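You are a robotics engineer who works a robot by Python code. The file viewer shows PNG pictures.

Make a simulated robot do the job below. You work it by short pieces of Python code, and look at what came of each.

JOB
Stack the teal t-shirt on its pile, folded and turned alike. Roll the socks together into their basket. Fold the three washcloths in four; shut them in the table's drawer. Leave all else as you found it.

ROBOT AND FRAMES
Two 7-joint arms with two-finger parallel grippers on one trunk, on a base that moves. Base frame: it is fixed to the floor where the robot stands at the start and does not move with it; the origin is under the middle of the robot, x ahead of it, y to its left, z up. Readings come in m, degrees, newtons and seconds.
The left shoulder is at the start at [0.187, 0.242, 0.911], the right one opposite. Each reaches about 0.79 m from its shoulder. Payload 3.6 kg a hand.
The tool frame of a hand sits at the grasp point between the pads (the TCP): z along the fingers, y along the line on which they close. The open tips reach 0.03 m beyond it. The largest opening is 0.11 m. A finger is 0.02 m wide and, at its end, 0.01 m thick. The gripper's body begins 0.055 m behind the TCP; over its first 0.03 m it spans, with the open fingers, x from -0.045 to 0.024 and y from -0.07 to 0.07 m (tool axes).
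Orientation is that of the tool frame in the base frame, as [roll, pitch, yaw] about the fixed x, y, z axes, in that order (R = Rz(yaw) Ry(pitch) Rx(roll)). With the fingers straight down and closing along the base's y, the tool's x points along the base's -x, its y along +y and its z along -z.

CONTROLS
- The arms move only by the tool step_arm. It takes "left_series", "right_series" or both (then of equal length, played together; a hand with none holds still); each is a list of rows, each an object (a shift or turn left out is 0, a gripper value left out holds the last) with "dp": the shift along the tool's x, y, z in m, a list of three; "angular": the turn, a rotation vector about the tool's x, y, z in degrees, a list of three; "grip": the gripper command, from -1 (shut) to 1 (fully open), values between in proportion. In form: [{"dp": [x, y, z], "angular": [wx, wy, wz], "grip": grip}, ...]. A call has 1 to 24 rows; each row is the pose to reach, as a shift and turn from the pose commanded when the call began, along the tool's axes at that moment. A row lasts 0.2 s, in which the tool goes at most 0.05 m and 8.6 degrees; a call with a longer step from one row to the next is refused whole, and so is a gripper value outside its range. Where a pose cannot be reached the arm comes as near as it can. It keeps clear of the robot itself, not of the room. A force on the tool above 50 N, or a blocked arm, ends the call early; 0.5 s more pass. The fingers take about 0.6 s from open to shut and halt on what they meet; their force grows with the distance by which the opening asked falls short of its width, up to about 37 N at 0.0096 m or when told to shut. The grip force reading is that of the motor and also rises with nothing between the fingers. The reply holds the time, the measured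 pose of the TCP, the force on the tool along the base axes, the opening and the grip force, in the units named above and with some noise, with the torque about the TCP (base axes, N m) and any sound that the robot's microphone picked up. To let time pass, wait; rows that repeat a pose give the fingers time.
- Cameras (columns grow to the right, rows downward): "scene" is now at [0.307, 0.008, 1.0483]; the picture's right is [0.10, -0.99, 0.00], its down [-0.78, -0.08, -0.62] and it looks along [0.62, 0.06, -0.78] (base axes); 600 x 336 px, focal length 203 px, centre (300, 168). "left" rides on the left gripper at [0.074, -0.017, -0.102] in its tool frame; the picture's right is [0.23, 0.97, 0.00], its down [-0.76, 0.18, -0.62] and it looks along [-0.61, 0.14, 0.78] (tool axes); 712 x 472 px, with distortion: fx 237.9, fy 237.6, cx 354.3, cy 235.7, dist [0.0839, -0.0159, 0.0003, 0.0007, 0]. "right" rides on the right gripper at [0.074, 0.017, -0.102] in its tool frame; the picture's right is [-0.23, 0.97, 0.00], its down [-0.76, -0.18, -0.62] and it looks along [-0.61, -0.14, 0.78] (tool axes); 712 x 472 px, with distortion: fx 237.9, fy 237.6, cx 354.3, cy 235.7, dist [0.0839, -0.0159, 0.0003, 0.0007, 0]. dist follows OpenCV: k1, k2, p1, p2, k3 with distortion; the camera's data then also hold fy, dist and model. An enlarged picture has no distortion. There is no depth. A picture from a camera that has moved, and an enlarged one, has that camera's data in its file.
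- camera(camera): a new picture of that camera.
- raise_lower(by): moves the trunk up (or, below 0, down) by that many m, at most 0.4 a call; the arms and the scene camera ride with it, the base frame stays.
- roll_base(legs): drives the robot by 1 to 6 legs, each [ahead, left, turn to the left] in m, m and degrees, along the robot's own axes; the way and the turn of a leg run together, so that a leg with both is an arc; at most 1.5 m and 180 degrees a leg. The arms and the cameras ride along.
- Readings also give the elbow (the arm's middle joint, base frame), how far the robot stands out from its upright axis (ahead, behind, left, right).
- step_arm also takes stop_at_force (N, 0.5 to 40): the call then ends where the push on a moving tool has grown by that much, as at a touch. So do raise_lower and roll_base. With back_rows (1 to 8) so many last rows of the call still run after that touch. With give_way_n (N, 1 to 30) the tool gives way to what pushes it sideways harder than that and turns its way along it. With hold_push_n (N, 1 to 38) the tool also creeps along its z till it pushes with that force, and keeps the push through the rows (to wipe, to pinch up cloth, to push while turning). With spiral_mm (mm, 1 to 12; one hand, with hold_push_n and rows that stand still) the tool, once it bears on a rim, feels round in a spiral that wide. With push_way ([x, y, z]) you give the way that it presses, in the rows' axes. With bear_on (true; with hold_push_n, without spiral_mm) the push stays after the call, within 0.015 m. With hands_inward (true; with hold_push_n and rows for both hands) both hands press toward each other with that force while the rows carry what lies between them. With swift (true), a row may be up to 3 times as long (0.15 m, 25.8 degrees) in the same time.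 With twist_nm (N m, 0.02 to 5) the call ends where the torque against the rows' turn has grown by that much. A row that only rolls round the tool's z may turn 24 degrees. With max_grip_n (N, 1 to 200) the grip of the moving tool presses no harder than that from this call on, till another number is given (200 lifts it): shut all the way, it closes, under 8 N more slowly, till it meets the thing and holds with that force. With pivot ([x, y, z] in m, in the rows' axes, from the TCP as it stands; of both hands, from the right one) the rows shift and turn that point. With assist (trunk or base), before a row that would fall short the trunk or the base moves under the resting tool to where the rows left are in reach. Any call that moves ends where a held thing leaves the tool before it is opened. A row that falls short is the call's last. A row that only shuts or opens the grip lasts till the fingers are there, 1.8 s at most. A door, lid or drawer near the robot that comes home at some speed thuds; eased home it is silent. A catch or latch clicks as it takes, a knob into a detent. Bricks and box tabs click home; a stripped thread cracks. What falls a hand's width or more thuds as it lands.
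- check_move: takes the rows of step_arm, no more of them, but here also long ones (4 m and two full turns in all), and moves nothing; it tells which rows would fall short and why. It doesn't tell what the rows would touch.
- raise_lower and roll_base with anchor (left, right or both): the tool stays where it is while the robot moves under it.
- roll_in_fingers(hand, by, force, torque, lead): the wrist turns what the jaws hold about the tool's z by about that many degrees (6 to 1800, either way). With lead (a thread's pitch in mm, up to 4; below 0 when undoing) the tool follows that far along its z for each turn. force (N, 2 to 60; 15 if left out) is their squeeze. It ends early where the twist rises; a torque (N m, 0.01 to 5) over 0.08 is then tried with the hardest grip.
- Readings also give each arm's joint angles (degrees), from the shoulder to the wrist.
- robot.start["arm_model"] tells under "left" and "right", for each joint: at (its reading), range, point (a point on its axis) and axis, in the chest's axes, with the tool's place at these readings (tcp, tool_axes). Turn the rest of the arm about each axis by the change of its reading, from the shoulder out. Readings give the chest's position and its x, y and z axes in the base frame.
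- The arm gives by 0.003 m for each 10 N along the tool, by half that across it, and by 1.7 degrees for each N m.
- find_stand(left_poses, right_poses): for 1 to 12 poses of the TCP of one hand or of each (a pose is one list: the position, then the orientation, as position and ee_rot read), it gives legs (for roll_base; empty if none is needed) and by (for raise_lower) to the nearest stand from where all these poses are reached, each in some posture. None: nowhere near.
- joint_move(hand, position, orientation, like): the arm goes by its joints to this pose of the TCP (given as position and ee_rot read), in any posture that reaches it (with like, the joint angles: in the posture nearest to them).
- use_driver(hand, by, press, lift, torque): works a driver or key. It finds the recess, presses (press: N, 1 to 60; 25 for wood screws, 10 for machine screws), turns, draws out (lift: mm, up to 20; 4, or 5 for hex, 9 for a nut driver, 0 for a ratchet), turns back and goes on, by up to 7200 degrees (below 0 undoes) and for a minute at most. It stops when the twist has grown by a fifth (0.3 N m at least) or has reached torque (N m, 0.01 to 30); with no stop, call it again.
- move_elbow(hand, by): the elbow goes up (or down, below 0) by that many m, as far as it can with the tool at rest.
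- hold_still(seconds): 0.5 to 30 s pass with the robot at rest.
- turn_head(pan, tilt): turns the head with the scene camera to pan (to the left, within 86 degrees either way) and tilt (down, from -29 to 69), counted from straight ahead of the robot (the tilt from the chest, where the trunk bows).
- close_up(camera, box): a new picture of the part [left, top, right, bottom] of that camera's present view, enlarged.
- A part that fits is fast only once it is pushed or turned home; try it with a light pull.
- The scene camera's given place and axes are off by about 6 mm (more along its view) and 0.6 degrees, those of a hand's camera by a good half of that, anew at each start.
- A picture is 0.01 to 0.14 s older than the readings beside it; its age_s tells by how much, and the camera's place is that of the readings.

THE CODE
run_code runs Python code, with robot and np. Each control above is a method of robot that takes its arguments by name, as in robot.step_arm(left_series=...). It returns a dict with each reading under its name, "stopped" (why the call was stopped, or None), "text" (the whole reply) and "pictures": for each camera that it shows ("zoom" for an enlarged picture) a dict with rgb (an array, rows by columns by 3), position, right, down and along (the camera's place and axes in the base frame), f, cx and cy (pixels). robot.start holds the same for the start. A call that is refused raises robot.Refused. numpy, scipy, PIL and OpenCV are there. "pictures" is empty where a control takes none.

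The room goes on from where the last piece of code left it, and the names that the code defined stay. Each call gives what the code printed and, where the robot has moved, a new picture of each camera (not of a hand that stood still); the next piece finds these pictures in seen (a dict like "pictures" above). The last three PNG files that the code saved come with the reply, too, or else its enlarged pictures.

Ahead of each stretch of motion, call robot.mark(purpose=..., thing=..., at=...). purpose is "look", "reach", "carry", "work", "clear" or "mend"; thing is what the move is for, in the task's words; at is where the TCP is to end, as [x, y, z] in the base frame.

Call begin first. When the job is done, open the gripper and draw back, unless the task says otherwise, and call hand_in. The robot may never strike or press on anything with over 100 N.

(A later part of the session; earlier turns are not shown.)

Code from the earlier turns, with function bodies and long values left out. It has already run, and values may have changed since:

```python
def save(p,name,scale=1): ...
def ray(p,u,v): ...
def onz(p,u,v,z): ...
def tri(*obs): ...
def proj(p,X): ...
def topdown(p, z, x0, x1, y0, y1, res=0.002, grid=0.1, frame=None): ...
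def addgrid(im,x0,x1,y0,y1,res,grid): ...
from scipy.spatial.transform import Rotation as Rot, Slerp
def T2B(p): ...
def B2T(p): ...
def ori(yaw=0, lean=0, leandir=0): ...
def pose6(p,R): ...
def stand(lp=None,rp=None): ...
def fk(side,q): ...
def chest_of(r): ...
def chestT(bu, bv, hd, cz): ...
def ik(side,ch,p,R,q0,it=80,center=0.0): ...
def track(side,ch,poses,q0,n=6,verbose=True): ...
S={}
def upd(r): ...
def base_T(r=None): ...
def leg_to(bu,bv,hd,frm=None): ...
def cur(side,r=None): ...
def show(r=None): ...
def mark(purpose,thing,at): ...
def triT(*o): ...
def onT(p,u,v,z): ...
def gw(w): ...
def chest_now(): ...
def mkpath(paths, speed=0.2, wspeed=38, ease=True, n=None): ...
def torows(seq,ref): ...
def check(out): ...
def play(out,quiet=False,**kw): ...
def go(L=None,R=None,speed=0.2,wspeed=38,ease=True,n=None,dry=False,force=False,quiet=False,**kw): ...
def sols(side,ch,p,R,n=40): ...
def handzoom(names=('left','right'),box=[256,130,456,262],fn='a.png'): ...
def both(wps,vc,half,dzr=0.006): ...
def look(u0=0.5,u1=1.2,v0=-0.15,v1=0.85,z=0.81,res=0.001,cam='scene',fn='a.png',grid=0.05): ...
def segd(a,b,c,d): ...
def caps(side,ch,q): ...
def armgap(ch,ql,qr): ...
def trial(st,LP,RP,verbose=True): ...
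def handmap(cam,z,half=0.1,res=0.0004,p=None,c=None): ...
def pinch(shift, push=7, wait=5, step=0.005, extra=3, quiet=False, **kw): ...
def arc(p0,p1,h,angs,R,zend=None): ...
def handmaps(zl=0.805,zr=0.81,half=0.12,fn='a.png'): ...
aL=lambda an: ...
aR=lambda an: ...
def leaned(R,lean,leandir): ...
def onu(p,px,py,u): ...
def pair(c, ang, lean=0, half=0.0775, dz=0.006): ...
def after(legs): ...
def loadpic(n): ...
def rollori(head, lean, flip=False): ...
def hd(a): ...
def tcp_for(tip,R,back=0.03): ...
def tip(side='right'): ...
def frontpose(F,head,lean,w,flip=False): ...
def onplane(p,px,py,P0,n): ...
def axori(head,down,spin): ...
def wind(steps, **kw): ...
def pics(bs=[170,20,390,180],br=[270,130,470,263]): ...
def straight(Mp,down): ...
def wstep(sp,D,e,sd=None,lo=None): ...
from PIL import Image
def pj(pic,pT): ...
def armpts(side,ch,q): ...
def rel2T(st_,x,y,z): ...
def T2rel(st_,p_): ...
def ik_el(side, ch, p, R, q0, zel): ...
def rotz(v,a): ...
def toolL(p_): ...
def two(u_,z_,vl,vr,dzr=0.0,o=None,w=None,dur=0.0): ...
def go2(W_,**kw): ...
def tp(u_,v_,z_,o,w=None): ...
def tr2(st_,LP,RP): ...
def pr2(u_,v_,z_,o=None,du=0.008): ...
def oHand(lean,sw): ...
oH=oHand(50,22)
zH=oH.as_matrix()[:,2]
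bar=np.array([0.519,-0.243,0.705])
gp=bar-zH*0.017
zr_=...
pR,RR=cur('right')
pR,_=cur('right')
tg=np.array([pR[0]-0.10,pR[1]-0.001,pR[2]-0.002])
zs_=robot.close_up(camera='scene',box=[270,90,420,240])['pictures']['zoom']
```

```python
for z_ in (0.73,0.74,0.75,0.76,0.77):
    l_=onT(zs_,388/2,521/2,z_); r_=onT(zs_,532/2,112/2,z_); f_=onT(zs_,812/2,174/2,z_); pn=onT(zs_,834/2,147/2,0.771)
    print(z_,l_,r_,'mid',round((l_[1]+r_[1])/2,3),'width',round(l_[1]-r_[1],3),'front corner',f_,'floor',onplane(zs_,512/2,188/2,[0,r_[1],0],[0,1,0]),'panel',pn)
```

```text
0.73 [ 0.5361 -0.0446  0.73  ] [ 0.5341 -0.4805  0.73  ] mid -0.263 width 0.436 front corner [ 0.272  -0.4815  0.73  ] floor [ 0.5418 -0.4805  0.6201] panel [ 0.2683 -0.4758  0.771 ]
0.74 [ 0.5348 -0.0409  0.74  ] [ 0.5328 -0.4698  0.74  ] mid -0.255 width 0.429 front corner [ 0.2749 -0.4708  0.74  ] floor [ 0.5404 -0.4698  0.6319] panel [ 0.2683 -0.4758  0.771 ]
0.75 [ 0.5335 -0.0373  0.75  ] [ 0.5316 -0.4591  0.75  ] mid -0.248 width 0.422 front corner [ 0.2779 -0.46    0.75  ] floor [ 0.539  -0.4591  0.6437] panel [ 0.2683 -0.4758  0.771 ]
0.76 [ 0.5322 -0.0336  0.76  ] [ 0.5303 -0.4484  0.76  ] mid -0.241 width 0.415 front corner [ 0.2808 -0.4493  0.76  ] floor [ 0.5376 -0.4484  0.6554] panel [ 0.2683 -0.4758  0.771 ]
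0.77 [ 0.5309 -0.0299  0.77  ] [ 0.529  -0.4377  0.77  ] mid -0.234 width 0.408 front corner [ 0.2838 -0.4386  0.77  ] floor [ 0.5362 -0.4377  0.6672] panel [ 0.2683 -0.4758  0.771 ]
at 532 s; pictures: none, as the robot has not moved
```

```python
pR,_=cur('right'); gOpen=pR.copy()
oS=ori(0,14,90)
RP=[(pR+np.array([0.003,0,0]),RR,0.028),(pR-zH*0.035,RR,0.03),(np.array([0.205,-0.29,0.83]),oHand(28,12),0.036),(np.array([0.42,-0.35,0.905]),ori(55,8,20),0.044),(np.array([0.66,-0.29,0.92]),ori(18,8,80),0.046),(np.array([0.782,-0.238,0.90]),oS,0.046)]
q_=np.array(S['r']['right_joint angles'])
for p_,o_,_ in RP:
    q_,e_=track('right',chest_now(),[(p_,o_)],q_,n=10,verbose=False); print(p_.round(3),round(e_,3),q_.round(),armpts('right',chest_now(),q_)[3].round(2))
go(R=RP,dry=True,speed=0.22)
```

```text
[ 0.216 -0.239  0.714] 0.0 [-22.  71. -81.  77. -60. -89.  95.] [ 0.18 -0.21  1.1 ]
[ 0.188 -0.226  0.734] 0.0 [-26.  72. -83.  79. -57. -97.  97.] [ 0.17 -0.21  1.11]
[ 0.205 -0.29   0.83 ] 0.0 [-18. 104. -90. 103. -72. -64.  88.] [ 0.24 -0.26  1.26]
[ 0.42  -0.35   0.905] 0.022 [ -40.  141.  -46.  110. -105.  -28.  168.] [ 0.42 -0.24  1.35]
[ 0.66 -0.29  0.92] 0.04 [-53. 134.  16.  86. -58.  54. 129.] [ 0.45 -0.25  1.3 ]
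[ 0.782 -0.238  0.9  ] 0.036 [-65. 145.  30.  72. -52.  58. 148.] [ 0.51 -0.22  1.27]
rows 22 check: right hand would fall short: row 12, 13, 14, 15, 16, 17, 18, 19, 20, 21, 22 (row 12: joint 2, 7 at its end (1 is at the shoulder); short by 0.017 m and 3.0 degrees; another posture of the arm reaches the last pose; with assist the robot looks for a place from which the rows are in reach)
at 532 s; pictures: scene
```

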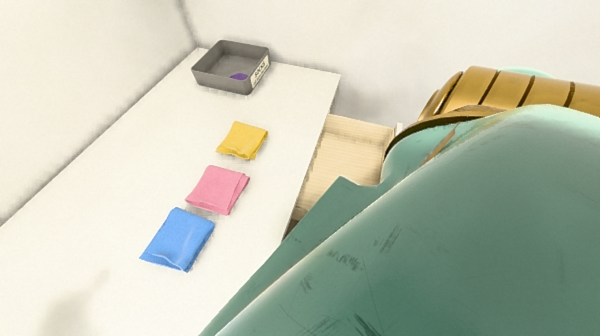

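```python
RP=[(pR+np.array([0.003,0,0]),RR,0.028),(pR-zH*0.035,RR,0.03),(np.array([0.205,-0.245,0.815]),oH,0.034),(np.array([0.33,-0.27,0.84]),oHand(45,22),0.038),(np.array([0.46,-0.275,0.85]),oHand(32,15),0.042),(np.array([0.54,-0.28,0.89]),oHand(10,6)*Rot.from_rotvec([0,0,np.radians(18)]),0.044),(np.array([0.68,-0.26,0.915]),ori(25,6,70),0.046),(np.array([0.782,-0.238,0.90]),oS,0.046)]
q_=np.array(S['r']['right_joint angles'])
for p_,o_,_ in RP:
    q_,e_=track('right',chest_now(),[(p_,o_)],q_,n=10,verbose=False); print(p_.round(3),round(e_,3),q_.round(),armpts('right',chest_now(),q_)[3].round(2))
go(R=RP,dry=True,speed=0.22)
```

```text
[ 0.216 -0.239  0.714] 0.0 [-22.  71. -81.  77. -60. -89.  95.] [ 0.18 -0.21  1.1 ]
[ 0.188 -0.226  0.734] 0.0 [-26.  72. -83.  79. -57. -97.  97.] [ 0.17 -0.21  1.11]
[ 0.205 -0.245  0.815] 0.0 [ -23.   87.  -91.   97.  -52. -103.   98.] [ 0.2  -0.25  1.18]
[ 0.33 -0.27  0.84] 0.0 [-11. 102. -82. 117. -53. -74.  74.] [ 0.23 -0.26  1.24]
[ 0.46  -0.275  0.85 ] 0.0 [ -4. 105. -57. 125. -18. -34.  23.] [ 0.25 -0.27  1.27]
[ 0.54 -0.28  0.89] 0.0 [-25. 102.  -4. 117.  85. -53. -39.] [ 0.28 -0.28  1.25]
[ 0.68  -0.26   0.915] 0.0 [-59. 130.  32.  89. 132. -58. -12.] [ 0.44 -0.26  1.27]
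[ 0.782 -0.238  0.9  ] 0.033 [-65. 146.  28.  71. 161. -58.  -2.] [ 0.52 -0.22  1.27]
rows 27 check: right hand would fall short: row 23, 24 (row 23: joint 1, 2, 5 at its end (1 is at the shoulder); short by 0.024 m and 5.0 degrees; another posture of the arm reaches the last pose; with assist the robot looks for a place from which the rows are in reach)
at 532 s; pictures: scene
```

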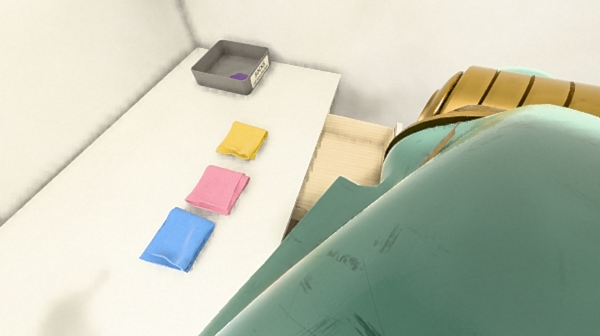

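```python
RP=[(pR+np.array([0.003,0,0]),RR,0.028),(pR-zH*0.035,RR,0.03),(np.array([0.20,-0.245,0.80]),oH,0.04),(np.array([0.235,-0.26,0.85]),oHand(46,22),0.046)]
mark('clear','drawer',RP[-1][0])
go(R=RP,speed=0.16)
qa=np.array(S['r']['right_joint angles']); ch_=chest_now()
hvY=np.array([0.782,-0.238,0.91])
def jsim(qa,qb):
    for t_ in np.linspace(0,1,11):
        q_=qa+(qb-qa)*t_; pp_,RR_,_,_=fk('right',q_); c__,C__=ch_; P_=c__+C__@pp_; M_=C__@RR_
        pts_=[P_+M_@np.array(x) for x in ([0,0.03,0.03],[0,-0.03,0.03],[0.024,0.07,-0.055],[0.024,-0.07,-0.055],[-0.045,0.07,-0.055],[-0.045,-0.07,-0.055],[0.09,0.017,-0.09])]
        print(round(t_,1),P_.round(3),M_[:,2].round(2),'lowest',round(min(x[2] for x in pts_),3),'elb',armpts('right',ch_,q_)[3].round(2))
qb,e_=ik_el('right',ch_,hvY,oS,[72,50,-80,85,108,-96,40],1.12); print(qa,qb.round(),e_)
jsim(qa,qb)
```

```text
t 534.6 stopped: None base [  0.371   0.281 -22.1  ] chest z 1.2152
  left [0.8321 0.4308 0.9982] z [-0.  0. -1.] x [-0.15 -0.99  0.  ] F [ 0.2 -0.1  0.1] w 0.0411 gf 0.1 q [107, 73, -106, 128, -122, 100, -53]
  right [ 0.231  -0.2609  0.8516] z [ 0.66 -0.37 -0.66] x [-0.26 -0.93  0.26] F [-0.6 -0.6 -0.5] w 0.0449 gf 0.1 q [-5, 99, -105, 109, -57, -91, 90]
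  >> right joints allow a turn about the tool's z of: [80.0, -260.0]
[  -4.9   98.9 -104.9  108.8  -56.9  -91.3   89.7] [  74.   38.  -67.   56.  119. -108.   27.] 3.2924065225510673e-12
0.0 [ 0.231 -0.261  0.852] [ 0.66 -0.37 -0.65] lowest 0.811 elb [ 0.22 -0.26  1.23]
0.1 [ 0.268 -0.323  0.826] [ 0.61 -0.62 -0.5 ] lowest 0.782 elb [ 0.21 -0.26  1.2 ]
0.2 [ 0.304 -0.377  0.81 ] [ 0.47 -0.81 -0.36] lowest 0.752 elb [ 0.22 -0.26  1.17]
0.3 [ 0.337 -0.418  0.801] [ 0.26 -0.93 -0.26] lowest 0.735 elb [ 0.24 -0.26  1.13]
0.4 [ 0.371 -0.442  0.792] [ 0.02 -0.97 -0.24] lowest 0.724 elb [ 0.26 -0.26  1.11]
0.5 [ 0.411 -0.448  0.782] [-0.2  -0.92 -0.33] lowest 0.721 elb [ 0.29 -0.25  1.09]
0.6 [ 0.463 -0.436  0.774] [-0.35 -0.8  -0.49] lowest 0.728 elb [ 0.33 -0.25  1.08]
0.7 [ 0.53  -0.406  0.774] [-0.4  -0.6  -0.69] lowest 0.735 elb [ 0.37 -0.25  1.07]
0.8 [ 0.611 -0.361  0.793] [-0.34 -0.35 -0.87] lowest 0.755 elb [ 0.42 -0.24  1.08]
0.9 [ 0.699 -0.304  0.836] [-0.19 -0.06 -0.98] lowest 0.805 elb [ 0.46 -0.23  1.1 ]
1.0 [ 0.782 -0.238  0.91 ] [ 0.    0.24 -0.97] lowest 0.874 elb [ 0.5  -0.22  1.12]
at 535 s; pictures: scene, right
```

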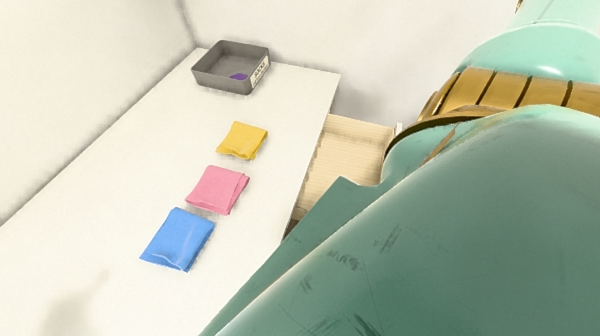

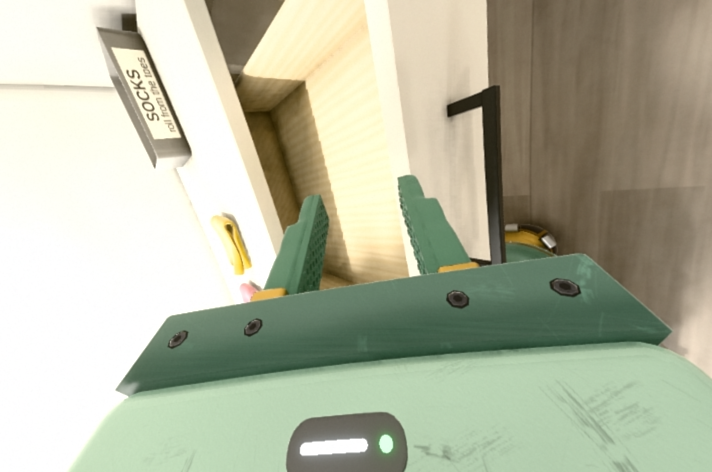

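```python
def clear_of(qa,qb,n=15):
    worst=9; vmin=9; dev=0
    P0=None; Ps=[]
    for t_ in np.linspace(0,1,n):
        q_=qa+(qb-qa)*t_; pp_,RR_,_,_=fk('right',q_); c__,C__=ch_; P_=c__+C__@pp_; M_=C__@RR_; Ps.append(P_)
        pts_=[P_+M_@np.array(x) for x in ([0,0.035,0.03],[0,-0.035,0.03],[0.024,0.07,-0.055],[0.024,-0.07,-0.055],[-0.045,0.07,-0.055],[-0.045,-0.07,-0.055],[0.095,0.017,-0.09])]
        for x in pts_:
            top=0.835 if x[0]>0.68 else (0.81 if x[0]>0.51 else 0.772)
            worst=min(worst,x[2]-top); vmin=min(vmin,x[1])
    Ps=np.array(Ps); return worst,vmin,Ps[:,2].min()
out_=[]
for P_ in ([0.45,-0.32,0.92],[0.50,-0.32,0.95],[0.55,-0.30,0.95],[0.62,-0.28,0.98],[0.70,-0.26,1.0],[0.74,-0.25,1.05]):
    for yw in (0,30,60):
        for ln,ld in ((0,0),(20,-30),(20,30)):
            for zel in (1.15,1.24):
                o_=ori(yw,ln,ld)
                q_,e_=ik_el('right',ch_,np.array(P_),o_,[75,75,-85,110,95,-90,0],zel)
                if e_>0.002 or q_[0]<45: continue
                w_,vm_,zm_=clear_of(qa,q_)
                out_.append((round(w_,3),round(vm_,2),round(zm_,3),P_,yw,ln,ld,q_.round().tolist()))
out_.sort(key=lambda x:-x[0])
for x in out_[:40]: print(x)
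```

```text
(np.float64(0.035), np.float64(-0.49), np.float64(0.852), [0.45, -0.32, 0.92], 0, 0, 0, [133.0, 108.0, -137.0, 113.0, 107.0, -100.0, 19.0])
(np.float64(0.035), np.float64(-0.47), np.float64(0.85), [0.45, -0.32, 0.92], 0, 0, 0, [57.0, 101.0, -76.0, 113.0, 108.0, -75.0, 12.0])
(np.float64(0.035), np.float64(-0.47), np.float64(0.852), [0.45, -0.32, 0.92], 0, 20, -30, [118.0, 118.0, -126.0, 122.0, 87.0, -73.0, 8.0])
(np.float64(0.035), np.float64(-0.45), np.float64(0.851), [0.45, -0.32, 0.92], 0, 20, -30, [75.0, 111.0, -98.0, 122.0, 83.0, -50.0, 11.0])
(np.float64(0.035), np.float64(-0.5), np.float64(0.852), [0.45, -0.32, 0.92], 0, 20, 30, [124.0, 114.0, -127.0, 107.0, 117.0, -83.0, -5.0])
(np.float64(0.035), np.float64(-0.47), np.float64(0.849), [0.45, -0.32, 0.92], 0, 20, 30, [70.0, 107.0, -92.0, 107.0, 125.0, -58.0, -18.0])
(np.float64(0.035), np.float64(-0.49), np.float64(0.852), [0.45, -0.32, 0.92], 30, 0, 0, [133.0, 108.0, -137.0, 113.0, 107.0, -100.0, -11.0])
(np.float64(0.035), np.float64(-0.47), np.float64(0.85), [0.45, -0.32, 0.92], 30, 0, 0, [56.0, 101.0, -76.0, 113.0, 108.0, -75.0, -18.0])
(np.float64(0.035), np.float64(-0.47), np.float64(0.852), [0.45, -0.32, 0.92], 30, 20, -30, [118.0, 118.0, -126.0, 122.0, 87.0, -73.0, -22.0])
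(np.float64(0.035), np.float64(-0.44), np.float64(0.851), [0.45, -0.32, 0.92], 30, 20, -30, [75.0, 111.0, -98.0, 122.0, 83.0, -50.0, -19.0])
(np.float64(0.035), np.float64(-0.5), np.float64(0.852), [0.45, -0.32, 0.92], 30, 20, 30, [124.0, 114.0, -127.0, 107.0, 117.0, -83.0, -35.0])
(np.float64(0.035), np.float64(-0.47), np.float64(0.849), [0.45, -0.32, 0.92], 30, 20, 30, [70.0, 107.0, -92.0, 107.0, 125.0, -58.0, -48.0])
(np.float64(0.035), np.float64(-0.49), np.float64(0.852), [0.45, -0.32, 0.92], 60, 0, 0, [133.0, 108.0, -137.0, 113.0, 107.0, -100.0, -41.0])
(np.float64(0.035), np.float64(-0.47), np.float64(0.85), [0.45, -0.32, 0.92], 60, 0, 0, [56.0, 101.0, -76.0, 113.0, 108.0, -75.0, -48.0])
(np.float64(0.035), np.float64(-0.47), np.float64(0.852), [0.45, -0.32, 0.92], 60, 20, -30, [118.0, 118.0, -126.0, 122.0, 87.0, -73.0, -52.0])
(np.float64(0.035), np.float64(-0.44), np.float64(0.851), [0.45, -0.32, 0.92], 60, 20, -30, [75.0, 111.0, -98.0, 122.0, 83.0, -50.0, -49.0])
(np.float64(0.035), np.float64(-0.5), np.float64(0.852), [0.45, -0.32, 0.92], 60, 20, 30, [124.0, 114.0, -127.0, 107.0, 117.0, -83.0, -65.0])
(np.float64(0.035), np.float64(-0.46), np.float64(0.849), [0.45, -0.32, 0.92], 60, 20, 30, [70.0, 107.0, -92.0, 107.0, 125.0, -58.0, -78.0])
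(np.float64(0.035), np.float64(-0.48), np.float64(0.852), [0.5, -0.32, 0.95], 0, 0, 0, [146.0, 98.0, -147.0, 110.0, 112.0, -101.0, 25.0])
(np.float64(0.035), np.float64(-0.47), np.float64(0.852), [0.5, -0.32, 0.95], 0, 20, -30, [128.0, 111.0, -130.0, 121.0, 91.0, -81.0, 18.0])
(np.float64(0.035), np.float64(-0.45), np.float64(0.85), [0.5, -0.32, 0.95], 0, 20, -30, [68.0, 105.0, -84.0, 121.0, 89.0, -59.0, 18.0])
(np.float64(0.035), np.float64(-0.5), np.float64(0.852), [0.5, -0.32, 0.95], 0, 20, 30, [136.0, 108.0, -134.0, 107.0, 119.0, -88.0, 5.0])
(np.float64(0.035), np.float64(-0.48), np.float64(0.849), [0.5, -0.32, 0.95], 0, 20, 30, [60.0, 102.0, -76.0, 107.0, 126.0, -64.0, -8.0])
(np.float64(0.035), np.float64(-0.48), np.float64(0.852), [0.5, -0.32, 0.95], 30, 0, 0, [146.0, 98.0, -147.0, 110.0, 112.0, -101.0, -5.0])
(np.float64(0.035), np.float64(-0.47), np.float64(0.852), [0.5, -0.32, 0.95], 30, 20, -30, [128.0, 111.0, -130.0, 121.0, 91.0, -81.0, -12.0])
(np.float64(0.035), np.float64(-0.45), np.float64(0.85), [0.5, -0.32, 0.95], 30, 20, -30, [68.0, 105.0, -84.0, 121.0, 89.0, -59.0, -12.0])
(np.float64(0.035), np.float64(-0.5), np.float64(0.852), [0.5, -0.32, 0.95], 30, 20, 30, [136.0, 108.0, -134.0, 107.0, 119.0, -88.0, -25.0])
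(np.float64(0.035), np.float64(-0.47), np.float64(0.849), [0.5, -0.32, 0.95], 30, 20, 30, [60.0, 102.0, -76.0, 107.0, 126.0, -64.0, -38.0])
(np.float64(0.035), np.float64(-0.48), np.float64(0.852), [0.5, -0.32, 0.95], 60, 0, 0, [146.0, 98.0, -147.0, 110.0, 112.0, -101.0, -35.0])
(np.float64(0.035), np.float64(-0.47), np.float64(0.852), [0.5, -0.32, 0.95], 60, 20, -30, [128.0, 111.0, -130.0, 121.0, 91.0, -81.0, -42.0])
(np.float64(0.035), np.float64(-0.45), np.float64(0.85), [0.5, -0.32, 0.95], 60, 20, -30, [68.0, 105.0, -84.0, 121.0, 89.0, -59.0, -42.0])
(np.float64(0.035), np.float64(-0.5), np.float64(0.852), [0.5, -0.32, 0.95], 60, 20, 30, [136.0, 108.0, -134.0, 107.0, 119.0, -88.0, -55.0])
(np.float64(0.035), np.float64(-0.47), np.float64(0.849), [0.5, -0.32, 0.95], 60, 20, 30, [60.0, 102.0, -76.0, 107.0, 126.0, -64.0, -68.0])
(np.float64(0.035), np.float64(-0.45), np.float64(0.852), [0.55, -0.3, 0.95], 0, 20, -30, [143.0, 102.0, -147.0, 121.0, 88.0, -81.0, 28.0])
(np.float64(0.035), np.float64(-0.45), np.float64(0.852), [0.55, -0.3, 0.95], 30, 20, -30, [143.0, 102.0, -147.0, 121.0, 88.0, -81.0, -2.0])
(np.float64(0.035), np.float64(-0.47), np.float64(0.844), [0.55, -0.3, 0.95], 30, 20, 30, [144.0, 98.0, -147.0, 107.0, 117.0, -79.0, -21.0])
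(np.float64(0.035), np.float64(-0.45), np.float64(0.852), [0.55, -0.3, 0.95], 60, 20, -30, [143.0, 102.0, -147.0, 121.0, 88.0, -81.0, -32.0])
(np.float64(0.035), np.float64(-0.47), np.float64(0.844), [0.55, -0.3, 0.95], 60, 20, 30, [144.0, 98.0, -147.0, 107.0, 117.0, -79.0, -51.0])
(np.float64(0.03), np.float64(-0.47), np.float64(0.844), [0.55, -0.3, 0.95], 0, 20, 30, [144.0, 98.0, -147.0, 107.0, 117.0, -79.0, 9.0])
(np.float64(0.018), np.float64(-0.47), np.float64(0.845), [0.62, -0.28, 0.98], 60, 0, 0, [59.0, 71.0, -51.0, 103.0, 118.0, -117.0, -16.0])
at 535 s; pictures: none, as the robot has not moved
```

```python
via=np.array([0.46,-0.32,0.92]); ov=ori(30)
qv,e_,el_=ik('right',ch_,via,ov,[88,103,-100,113,108,-85,-15]); print(qv.round(),e_,clear_of(qa,qv))
ps_=pose6(via,ov)
mark('reach','yellow washcloth',hvY)
r=robot.joint_move(hand='right',position=ps_[:3],orientation=ps_[3:],like=[float(x) for x in qv]); upd(r); show()
DR=robot.camera(camera='right')['pictures']['right']; save(DR,'b.png',2)
hvY=np.array([0.782,-0.238,0.90])
go(R=[(np.array([0.64,-0.28,0.92]),ori(14,6,90),0.046),(hvY,oS,0.046)],speed=0.22)
im=handmap('right',0.822,half=0.12,res=0.0003)
(Image.fromarray(im) if isinstance(im,np.ndarray) else im).save('a.png')
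```

```text
[  88.   99. -101.  112.  107.  -83.  -15.] 3.2273446283476483e-06 (np.float64(0.03531485377895749), np.float64(-0.473469368681791), np.float64(0.8514369327372415))
t 538.4 stopped: None base [  0.371   0.281 -22.1  ] chest z 1.2139
  left [0.8322 0.4308 0.9982] z [-0.  0. -1.] x [-0.15 -0.99  0.  ] F [ 0.4 -0.2  0.3] w 0.0411 gf 0.2 q [108, 73, -107, 128, -122, 100, -53]
  right [ 0.46   -0.3201  0.9203] z [ 0. -0. -1.] x [-0.87 -0.5   0.  ] F [-0.3 -0.5  0.2] w 0.0449 gf 0.1 q [82, 100, -96, 112, 108, -82, -15]
t 540.6 stopped: None base [  0.371   0.281 -22.1  ] chest z 1.2147
  left [0.8322 0.4307 0.9983] z [ 0. -0. -1.] x [-0.15 -0.99 -0.  ] F [ 0.8 -0.2  0.3] w 0.0411 gf 0.0 q [108, 73, -107, 128, -122, 100, -53]
  right [ 0.7817 -0.2372  0.8998] z [-0.    0.24 -0.97] x [-1.  0.  0.] F [-0.2 -0.5  0.3] w 0.0449 gf 0.1 q [84, 39, -92, 56, 130, -94, 20]
  >> right joints allow a turn about the tool's z of: [170.0, -200.0]
at 541 s; pictures: scene, right, b.png, a.png
```

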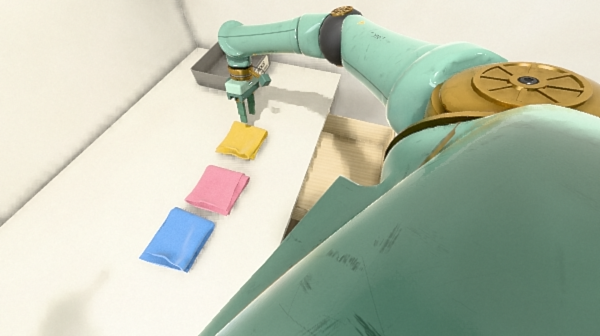

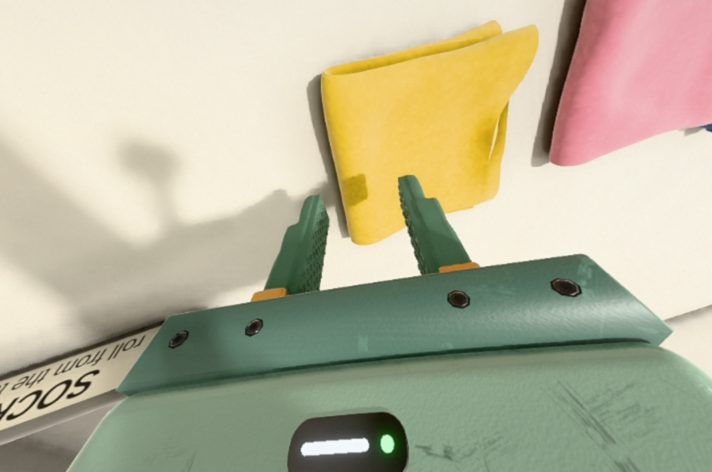

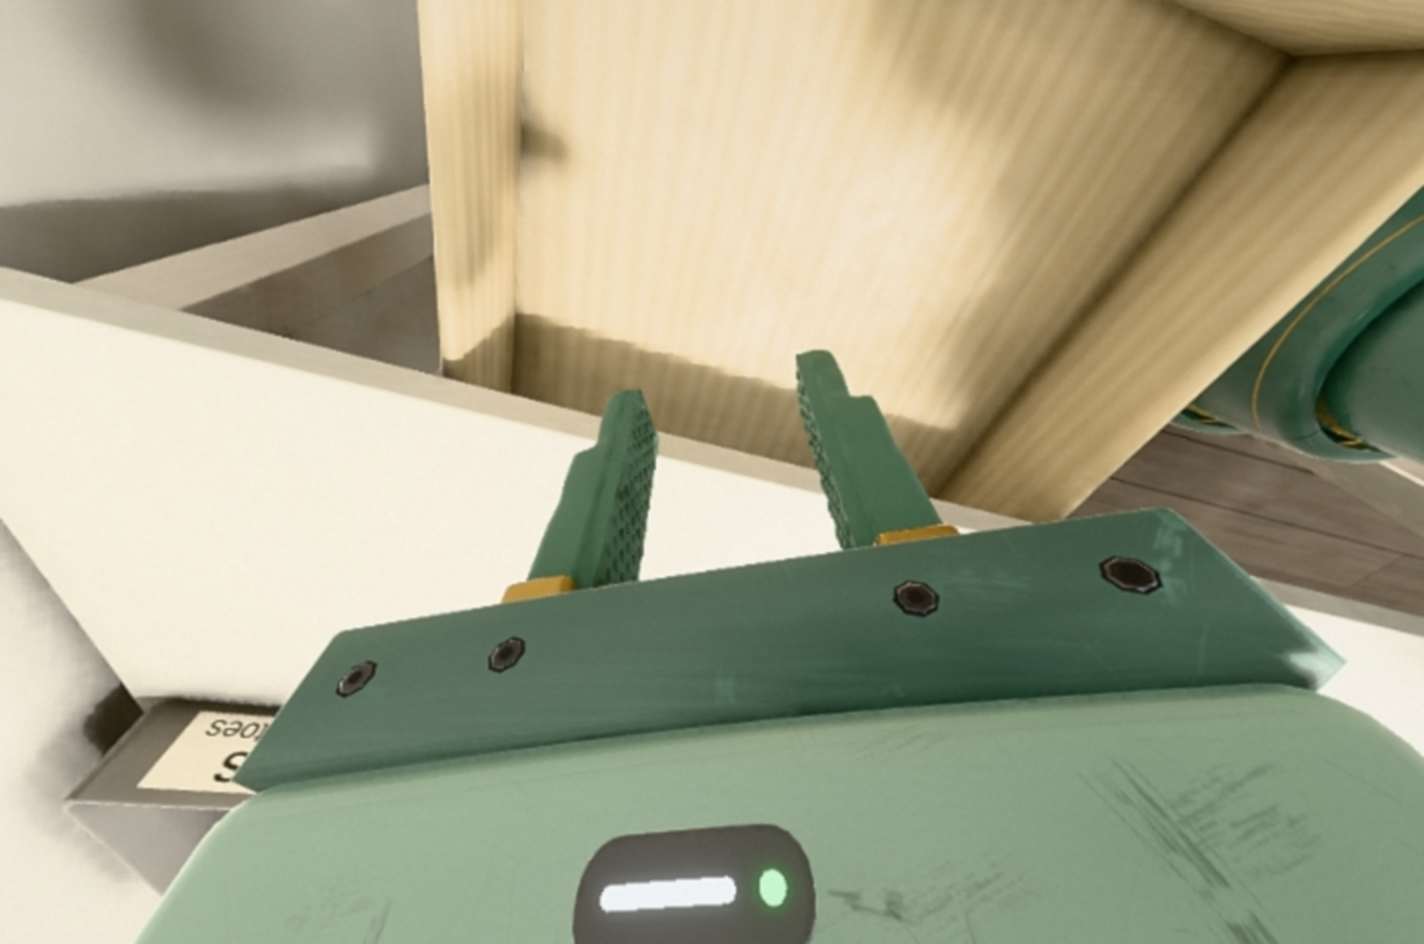

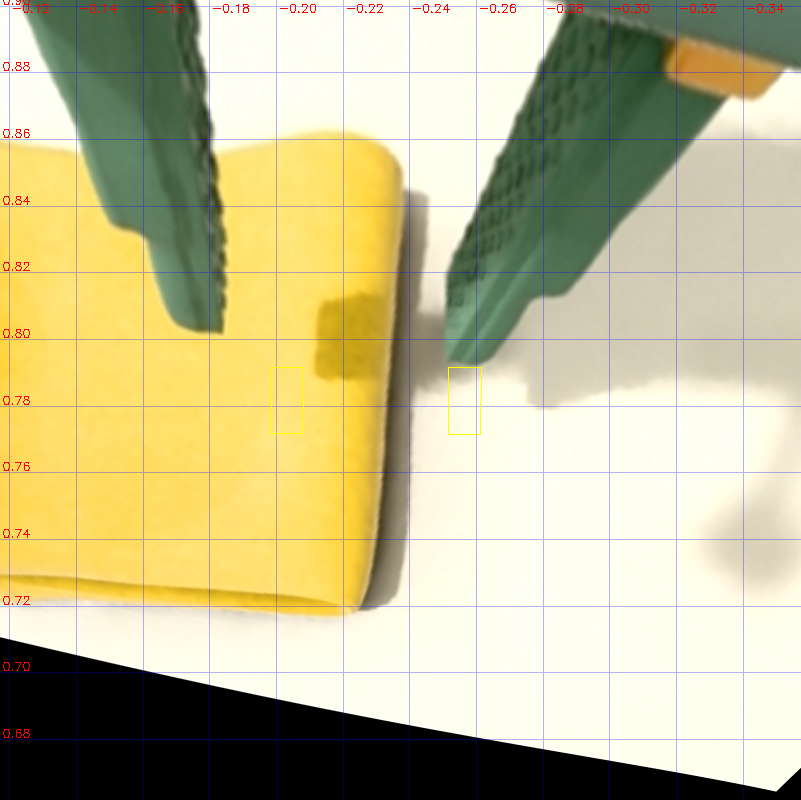

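```python
print('drawer walls',[onT(DR,x/2,y/2,z_) for x,y,z_ in ((515,300,0.648),(1100,330,0.648),(1290,60,0.648),(450,300,0.755),(1250,330,0.755))])
oS=ori(-4,14,86)
pP=np.array([0.786,-0.2305,0.856])
mark('reach','yellow washcloth',pP)
go(R=[(pP,oS,0.041)],speed=0.1,quiet=True)
pinch({'right':hd(86)*0.014},push=6)
handzoom(names=('right',),box=[230,50,530,262],fn='a.png')
zs_=robot.close_up(camera='scene',box=[195,90,295,180])['pictures']['zoom']; save(zs_,'b.png',2)
```

```text
drawer walls [array([ 0.555 , -0.4476,  0.648 ]), array([ 0.4489, -0.005 ,  0.648 ]), array([ 0.2952, -0.0301,  0.648 ]), array([ 0.5179, -0.4506,  0.755 ]), array([ 0.4108, -0.0269,  0.755 ])]
t 544.9 stopped: None base [  0.371   0.281 -22.1  ] chest z 1.2147
  left [0.832  0.4309 0.9983] z [ 0. -0. -1.] x [-0.15 -0.99 -0.  ] F [ 0.7 -0.2  0.3] w 0.0411 gf 0.1 q [108, 73, -107, 128, -122, 100, -53]
  right [ 0.7877 -0.2153  0.8471] z [ 0.03  0.24 -0.97] x [-1.    0.07 -0.01] F [-0.3 -2.1  5.6] w 0.0122 gf 35.5 q [78, 36, -91, 54, 124, -85, 20]
  >> right joints allow a turn about the tool's z of: [160.0, -200.0]
at 545 s; pictures: scene, right, a.png, b.png
```

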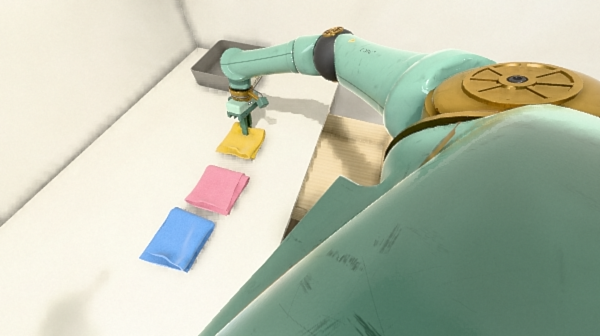

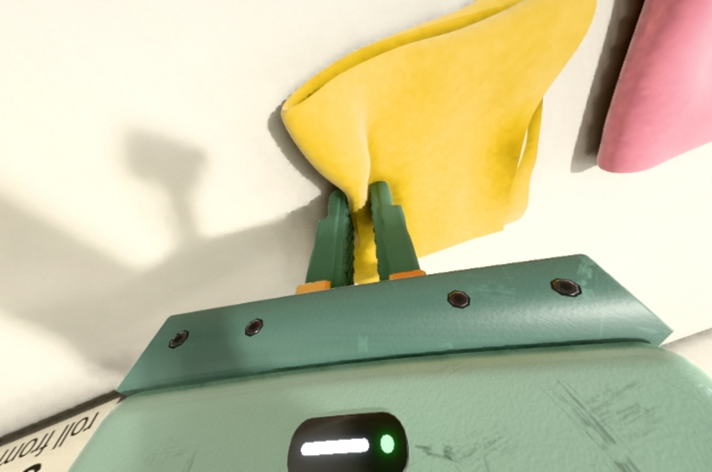

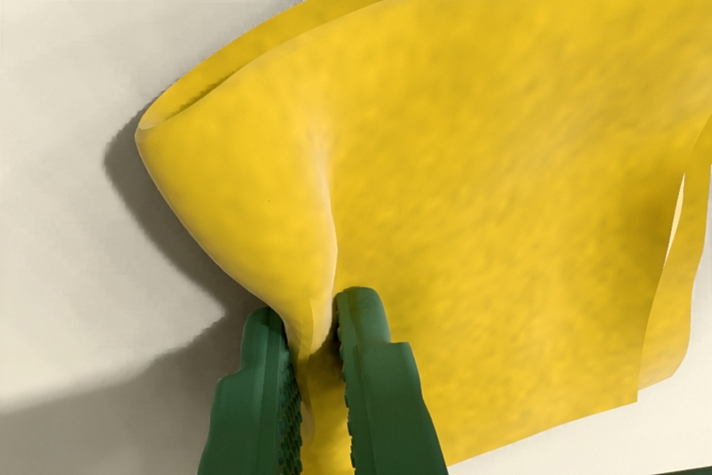

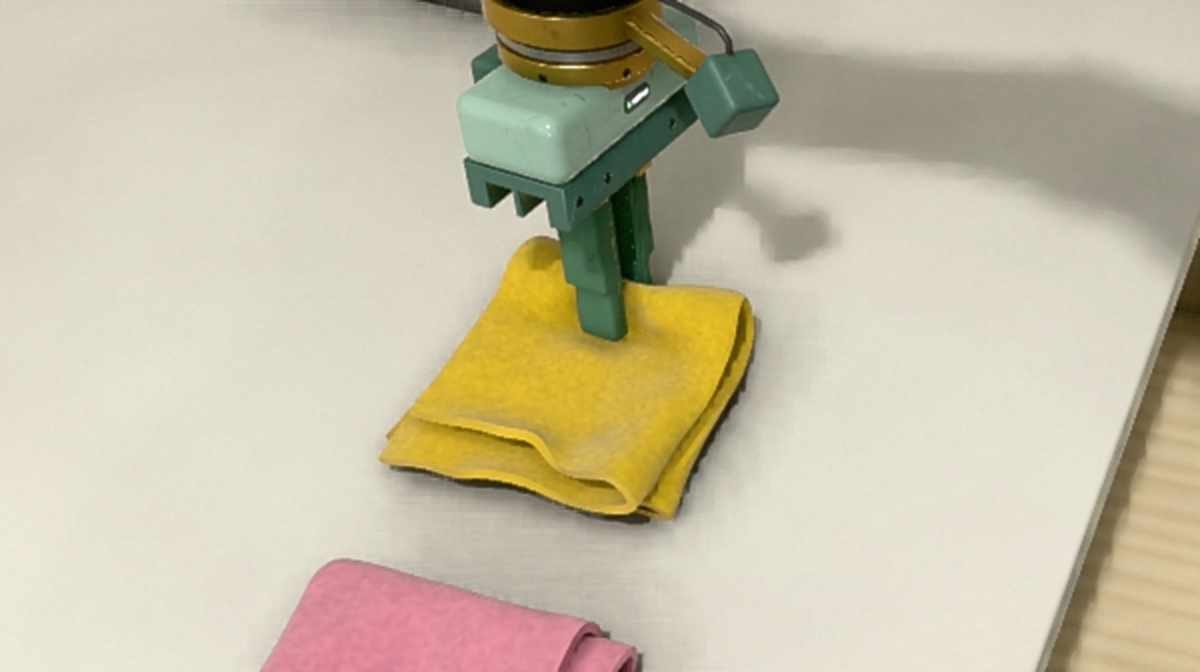

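```python
oD=ori(-90)
RP=[(np.array([0.787,-0.203,0.895]),ori(-4,10,86),None),(np.array([0.765,-0.20,0.965]),ori(-10,3,86),None),(np.array([0.62,-0.31,0.972]),ori(-48),None),(np.array([0.475,-0.372,0.95]),ori(-86),None),(np.array([0.465,-0.376,0.82]),oD,None)]
q_=np.array(S['r']['right_joint angles'])
for p_,o_,_ in RP:
    q_,e_=track('right',chest_now(),[(p_,o_)],q_,n=10,verbose=False); print(p_.round(3),round(e_,3),q_.round(),armpts('right',chest_now(),q_)[3].round(2))
mark('carry','yellow washcloth',[0.39,-0.378,0.69])
go(R=RP,speed=0.17,wspeed=36)
zs_=robot.close_up(camera='scene',box=[290,60,410,190])['pictures']['zoom']; save(zs_,'b.png',2)
zr_=robot.close_up(camera='right',box=[190,40,530,267])['pictures']['zoom']; save(zr_,'a.png',1)
```

```text
[ 0.787 -0.203  0.895] 0.0 [  69.   37.  -64.   65.  110. -106.   39.] [ 0.5  -0.22  1.1 ]
[ 0.765 -0.2    0.965] 0.0 [  82.   45.  -78.   81.  117. -109.   58.] [ 0.48 -0.25  1.16]
[ 0.62  -0.31   0.972] 0.0 [  79.   73.  -77.   96.  117. -104.   81.] [ 0.33 -0.28  1.18]
[ 0.475 -0.372  0.95 ] 0.0 [ 57.  96. -67. 100. 116. -86.  94.] [ 0.22 -0.26  1.23]
[ 0.465 -0.376  0.82 ] 0.0 [ 36.  86. -63.  88. 104. -65.  88.] [ 0.25 -0.27  1.18]
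t 549.5 stopped: None base [  0.371   0.281 -22.1  ] chest z 1.2147
  left [0.8322 0.4307 0.9983] z [ 0. -0. -1.] x [-0.15 -0.99 -0.  ] F [0.6 0.1 0.3] w 0.0411 gf 0.2 q [108, 73, -107, 128, -122, 100, -53]
  right [ 0.4655 -0.3775  0.8197] z [-0. -0. -1.] x [-0.01  1.   -0.  ] F [-0.2 -0.4 -0.1] w 0.0104 gf 28.6 q [80, 86, -111, 88, 106, -61, 86]
  >> right joints allow a turn about the tool's z of: [80.0, -260.0]
at 550 s; pictures: scene, right, b.png, a.png
```

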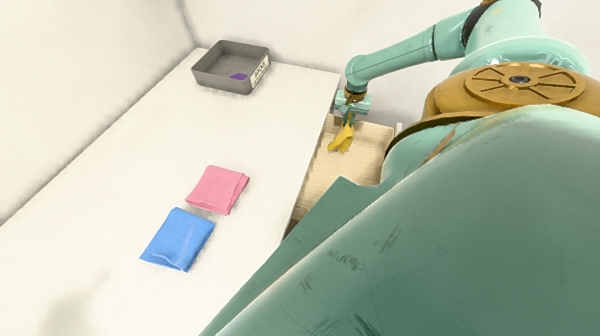

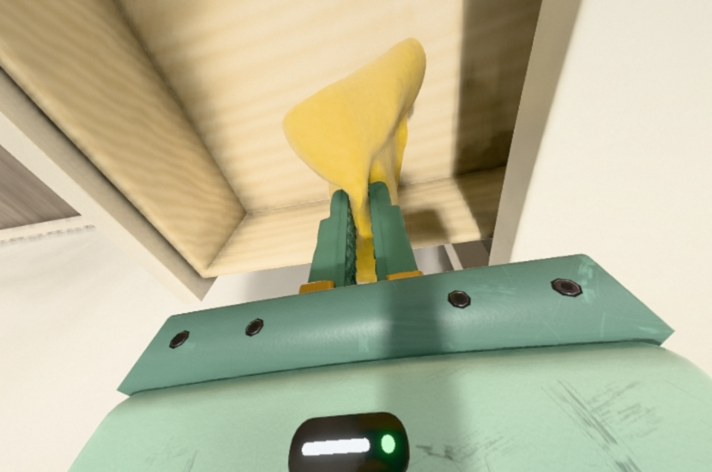

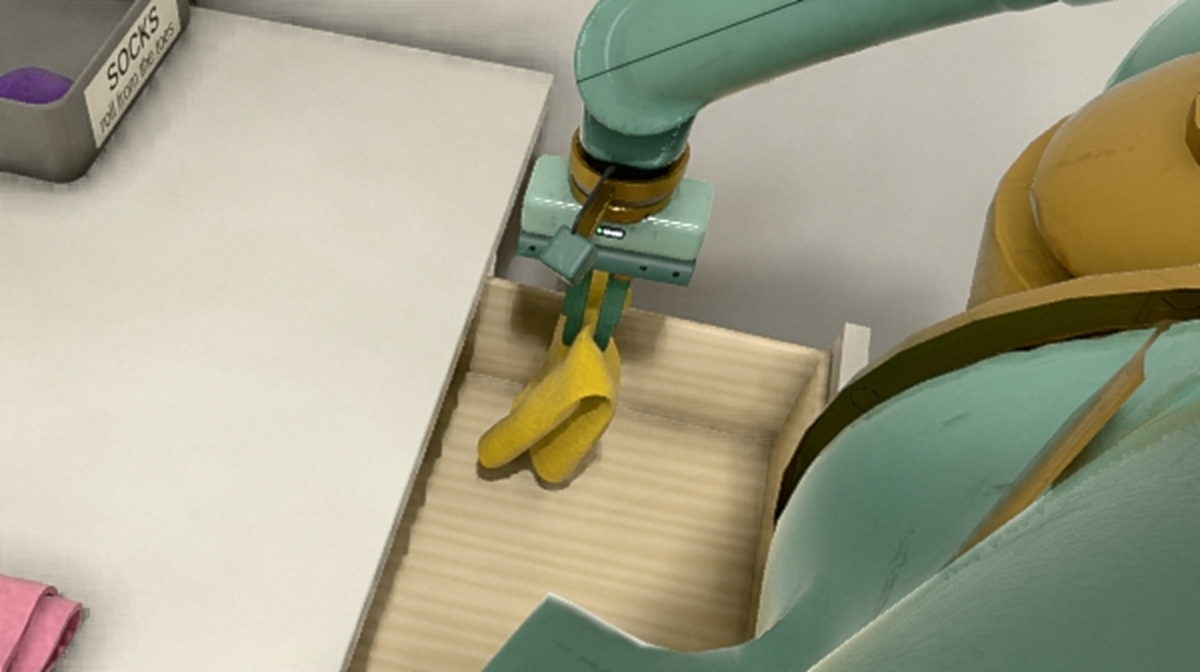

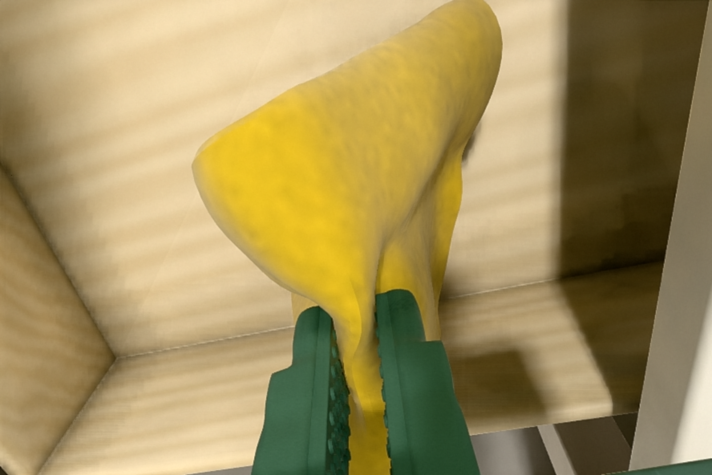

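```python
pr_=seen['right']
fc=triT((pr_,246,212),(zs_,772/2,440/2)); print('floor corner',fc,onT(pr_,246,212,0.648))
print('floor by two hand views',[ (z_,onT(pr_,400,187,z_)[1],onT(DR,515/2,300/2,z_)[1]) for z_ in (0.635,0.645,0.655)])
vS=-0.377
RP=[tp(0.478,vS,0.760,ori(-90,24,0)),tp(0.455,vS,0.715,ori(-90,26,0)),tp(0.428,vS,0.680,ori(-90,18,0))]
go(R=RP,speed=0.08)
zs_=robot.close_up(camera='scene',box=[300,90,410,190])['pictures']['zoom']; save(zs_,'b.png',2)
```

```text
floor corner (array([ 0.2796, -0.4637,  0.6313]), [0.0089, 0.0089]) [ 0.2992 -0.4471  0.648 ]
floor by two hand views [(0.635, np.float64(-0.4608), np.float64(-0.4512)), (0.645, np.float64(-0.4553), np.float64(-0.4484)), (0.655, np.float64(-0.4499), np.float64(-0.4456))]
t 556.8 stopped: None base [  0.371   0.281 -22.1  ] chest z 1.2153
  left [0.8322 0.4308 0.9982] z [-0.  0. -1.] x [-0.15 -0.99  0.  ] F [ 0.5 -0.2  0.3] w 0.0411 gf 0.1 q [108, 73, -107, 128, -122, 100, -53]
  right [ 0.4188 -0.3768  0.7093] z [ 0.31 -0.   -0.95] x [ 0.01  1.   -0.  ] F [-0.1 -0.8  0.3] w 0.01 gf 26.8 q [36, 80, -91, 72, 146, -20, 23]
  >> right joints allow a turn about the tool's z of: [160.0, -210.0]
at 557 s; pictures: scene, right, b.png
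```

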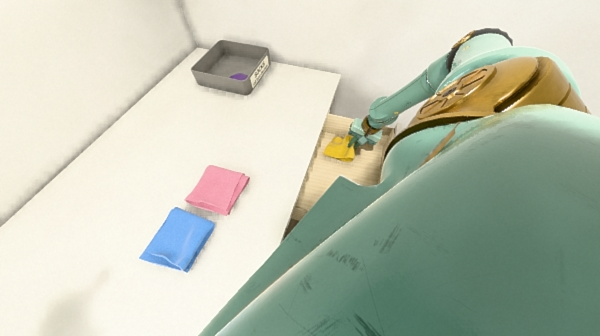

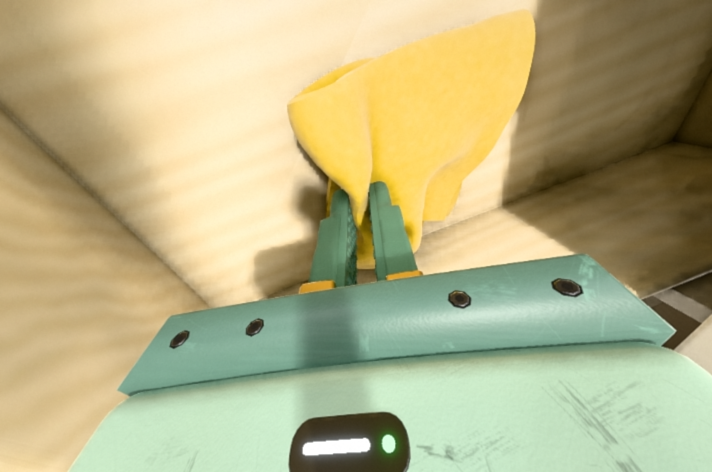

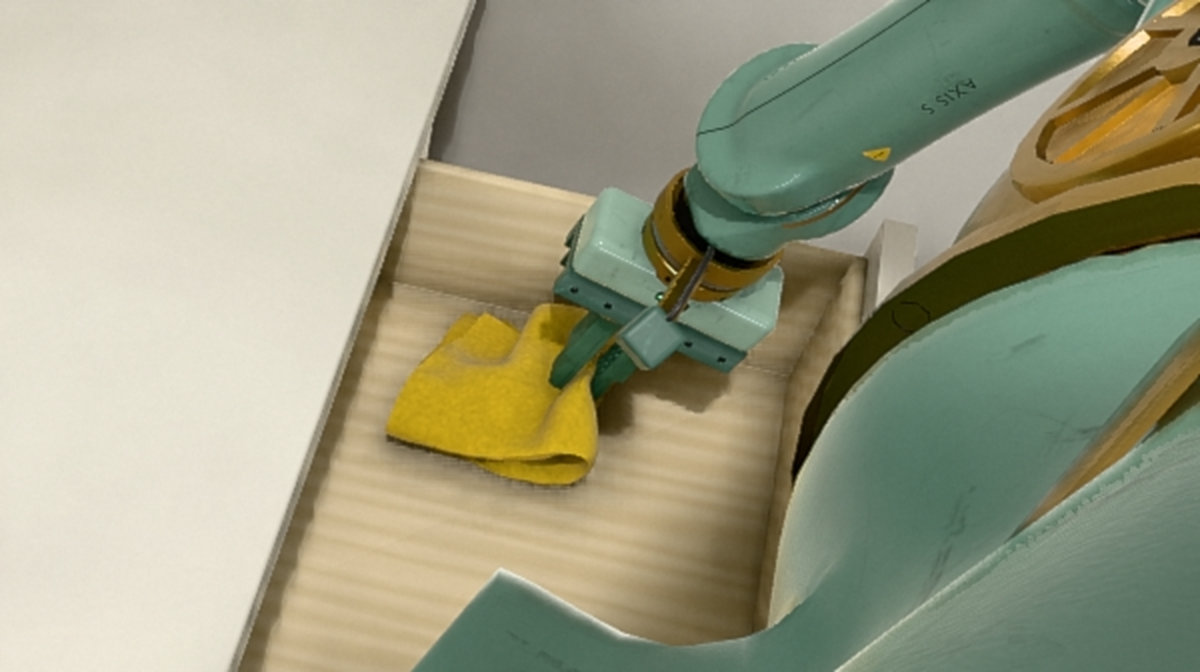

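```python
oL_=ori(-90,14,0)
go(R=[tp(0.412,vS,0.668,ori(-90,15,0)),tp(0.404,vS,0.657,oL_)],n=6,stop_at_force=3)
zs_=robot.close_up(camera='scene',box=[300,100,400,180])['pictures']['zoom']; save(zs_,'b.png',2)
zr_=robot.close_up(camera='right',box=[230,0,590,260])['pictures']['zoom']; save(zr_,'a.png',1)
```

```text
t 558.7 stopped: stopped in row 5 (right hand): the force on the tool changed by as much as was asked; the commanded pose now lies on the row's line, as far along as the tool got base [  0.371   0.281 -22.1  ] chest z 1.2153
  left [0.8322 0.4308 0.9981] z [-0.  0. -1.] x [-0.15 -0.99  0.  ] F [ 0.5 -0.2  0.2] w 0.0411 gf 0.0 q [108, 73, -107, 128, -122, 100, -53]
  right [ 0.4032 -0.3766  0.6967] z [ 0.26  0.   -0.96] x [0.   1.   0.01] F [-0.5 -1.   1.8] w 0.01 gf 27.1 q [35, 78, -92, 70, 145, -22, 25]
  >> right joints allow a turn about the tool's z of: [160.0, -210.0]
  >> stopped in row 5 (right hand): the force on the tool changed by as much as was asked; the commanded pose now lies on the row's line, as far along as the tool got
at 559 s; pictures: scene, right, b.png, a.png
```

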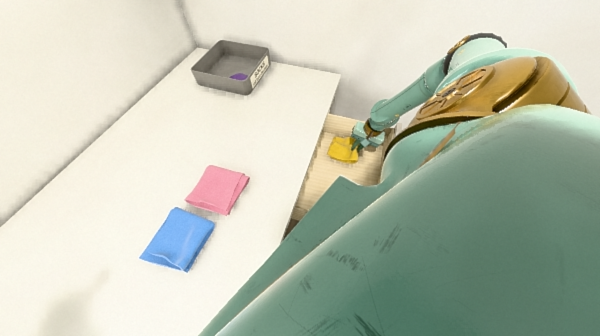

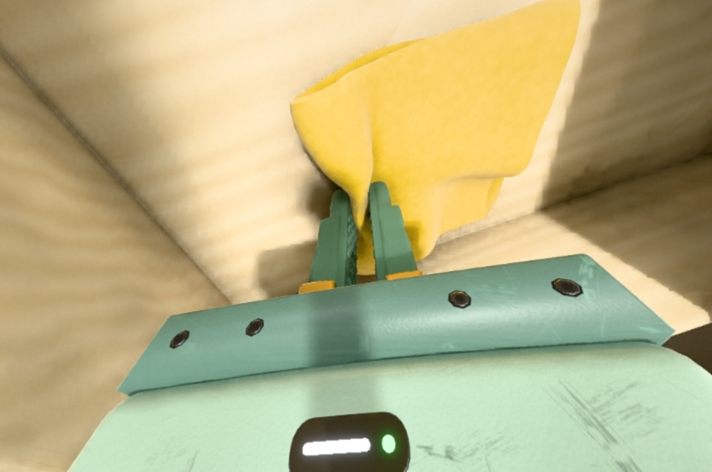

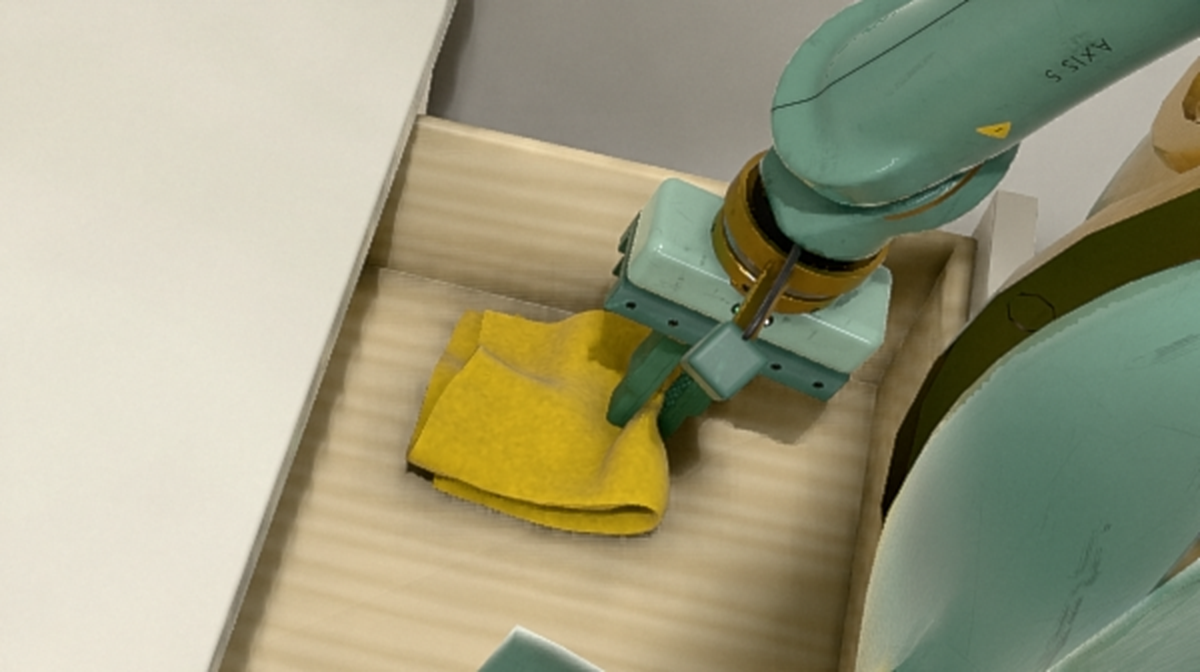

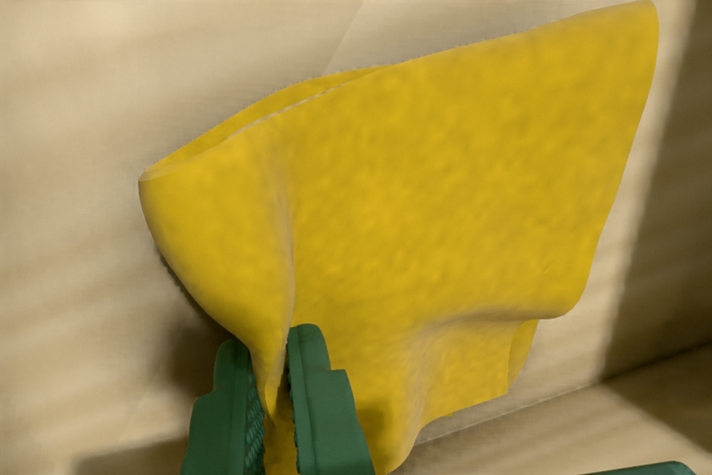

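```python
pR,RR=cur('right')
mark('clear','yellow washcloth',[0.43,-0.36,0.83])
go(R=[(pR+np.array([-0.016,0,0.006]),oL_,0.044),(pR+np.array([-0.018,0,0.035]),ori(-88,8,0),0.044),(np.array([0.42,-0.36,0.82]),ori(-75),0.044)],speed=0.1)
zs_=robot.close_up(camera='scene',box=[300,110,390,180])['pictures']['zoom']; save(zs_,'b.png',2)
zr_=robot.close_up(camera='right',box=[300,60,520,230])['pictures']['zoom']; save(zr_,'a.png',1)
```

```text
t 561.1 stopped: None base [  0.371   0.281 -22.1  ] chest z 1.2153
  left [0.8322 0.4308 0.9982] z [-0.  0. -1.] x [-0.15 -0.99  0.  ] F [ 0.5 -0.1  0.3] w 0.0411 gf 0.0 q [108, 73, -107, 128, -122, 100, -53]
  right [ 0.4218 -0.3602  0.8193] z [-0.02 -0.   -1.  ] x [-0.26  0.97  0.  ] F [-0.2 -0.5  0.1] w 0.044 gf 0.0 q [55, 92, -90, 95, 102, -57, 73]
  >> right joints allow a turn about the tool's z of: [100.0, -240.0]
at 561 s; pictures: scene, right, b.png, a.png
```

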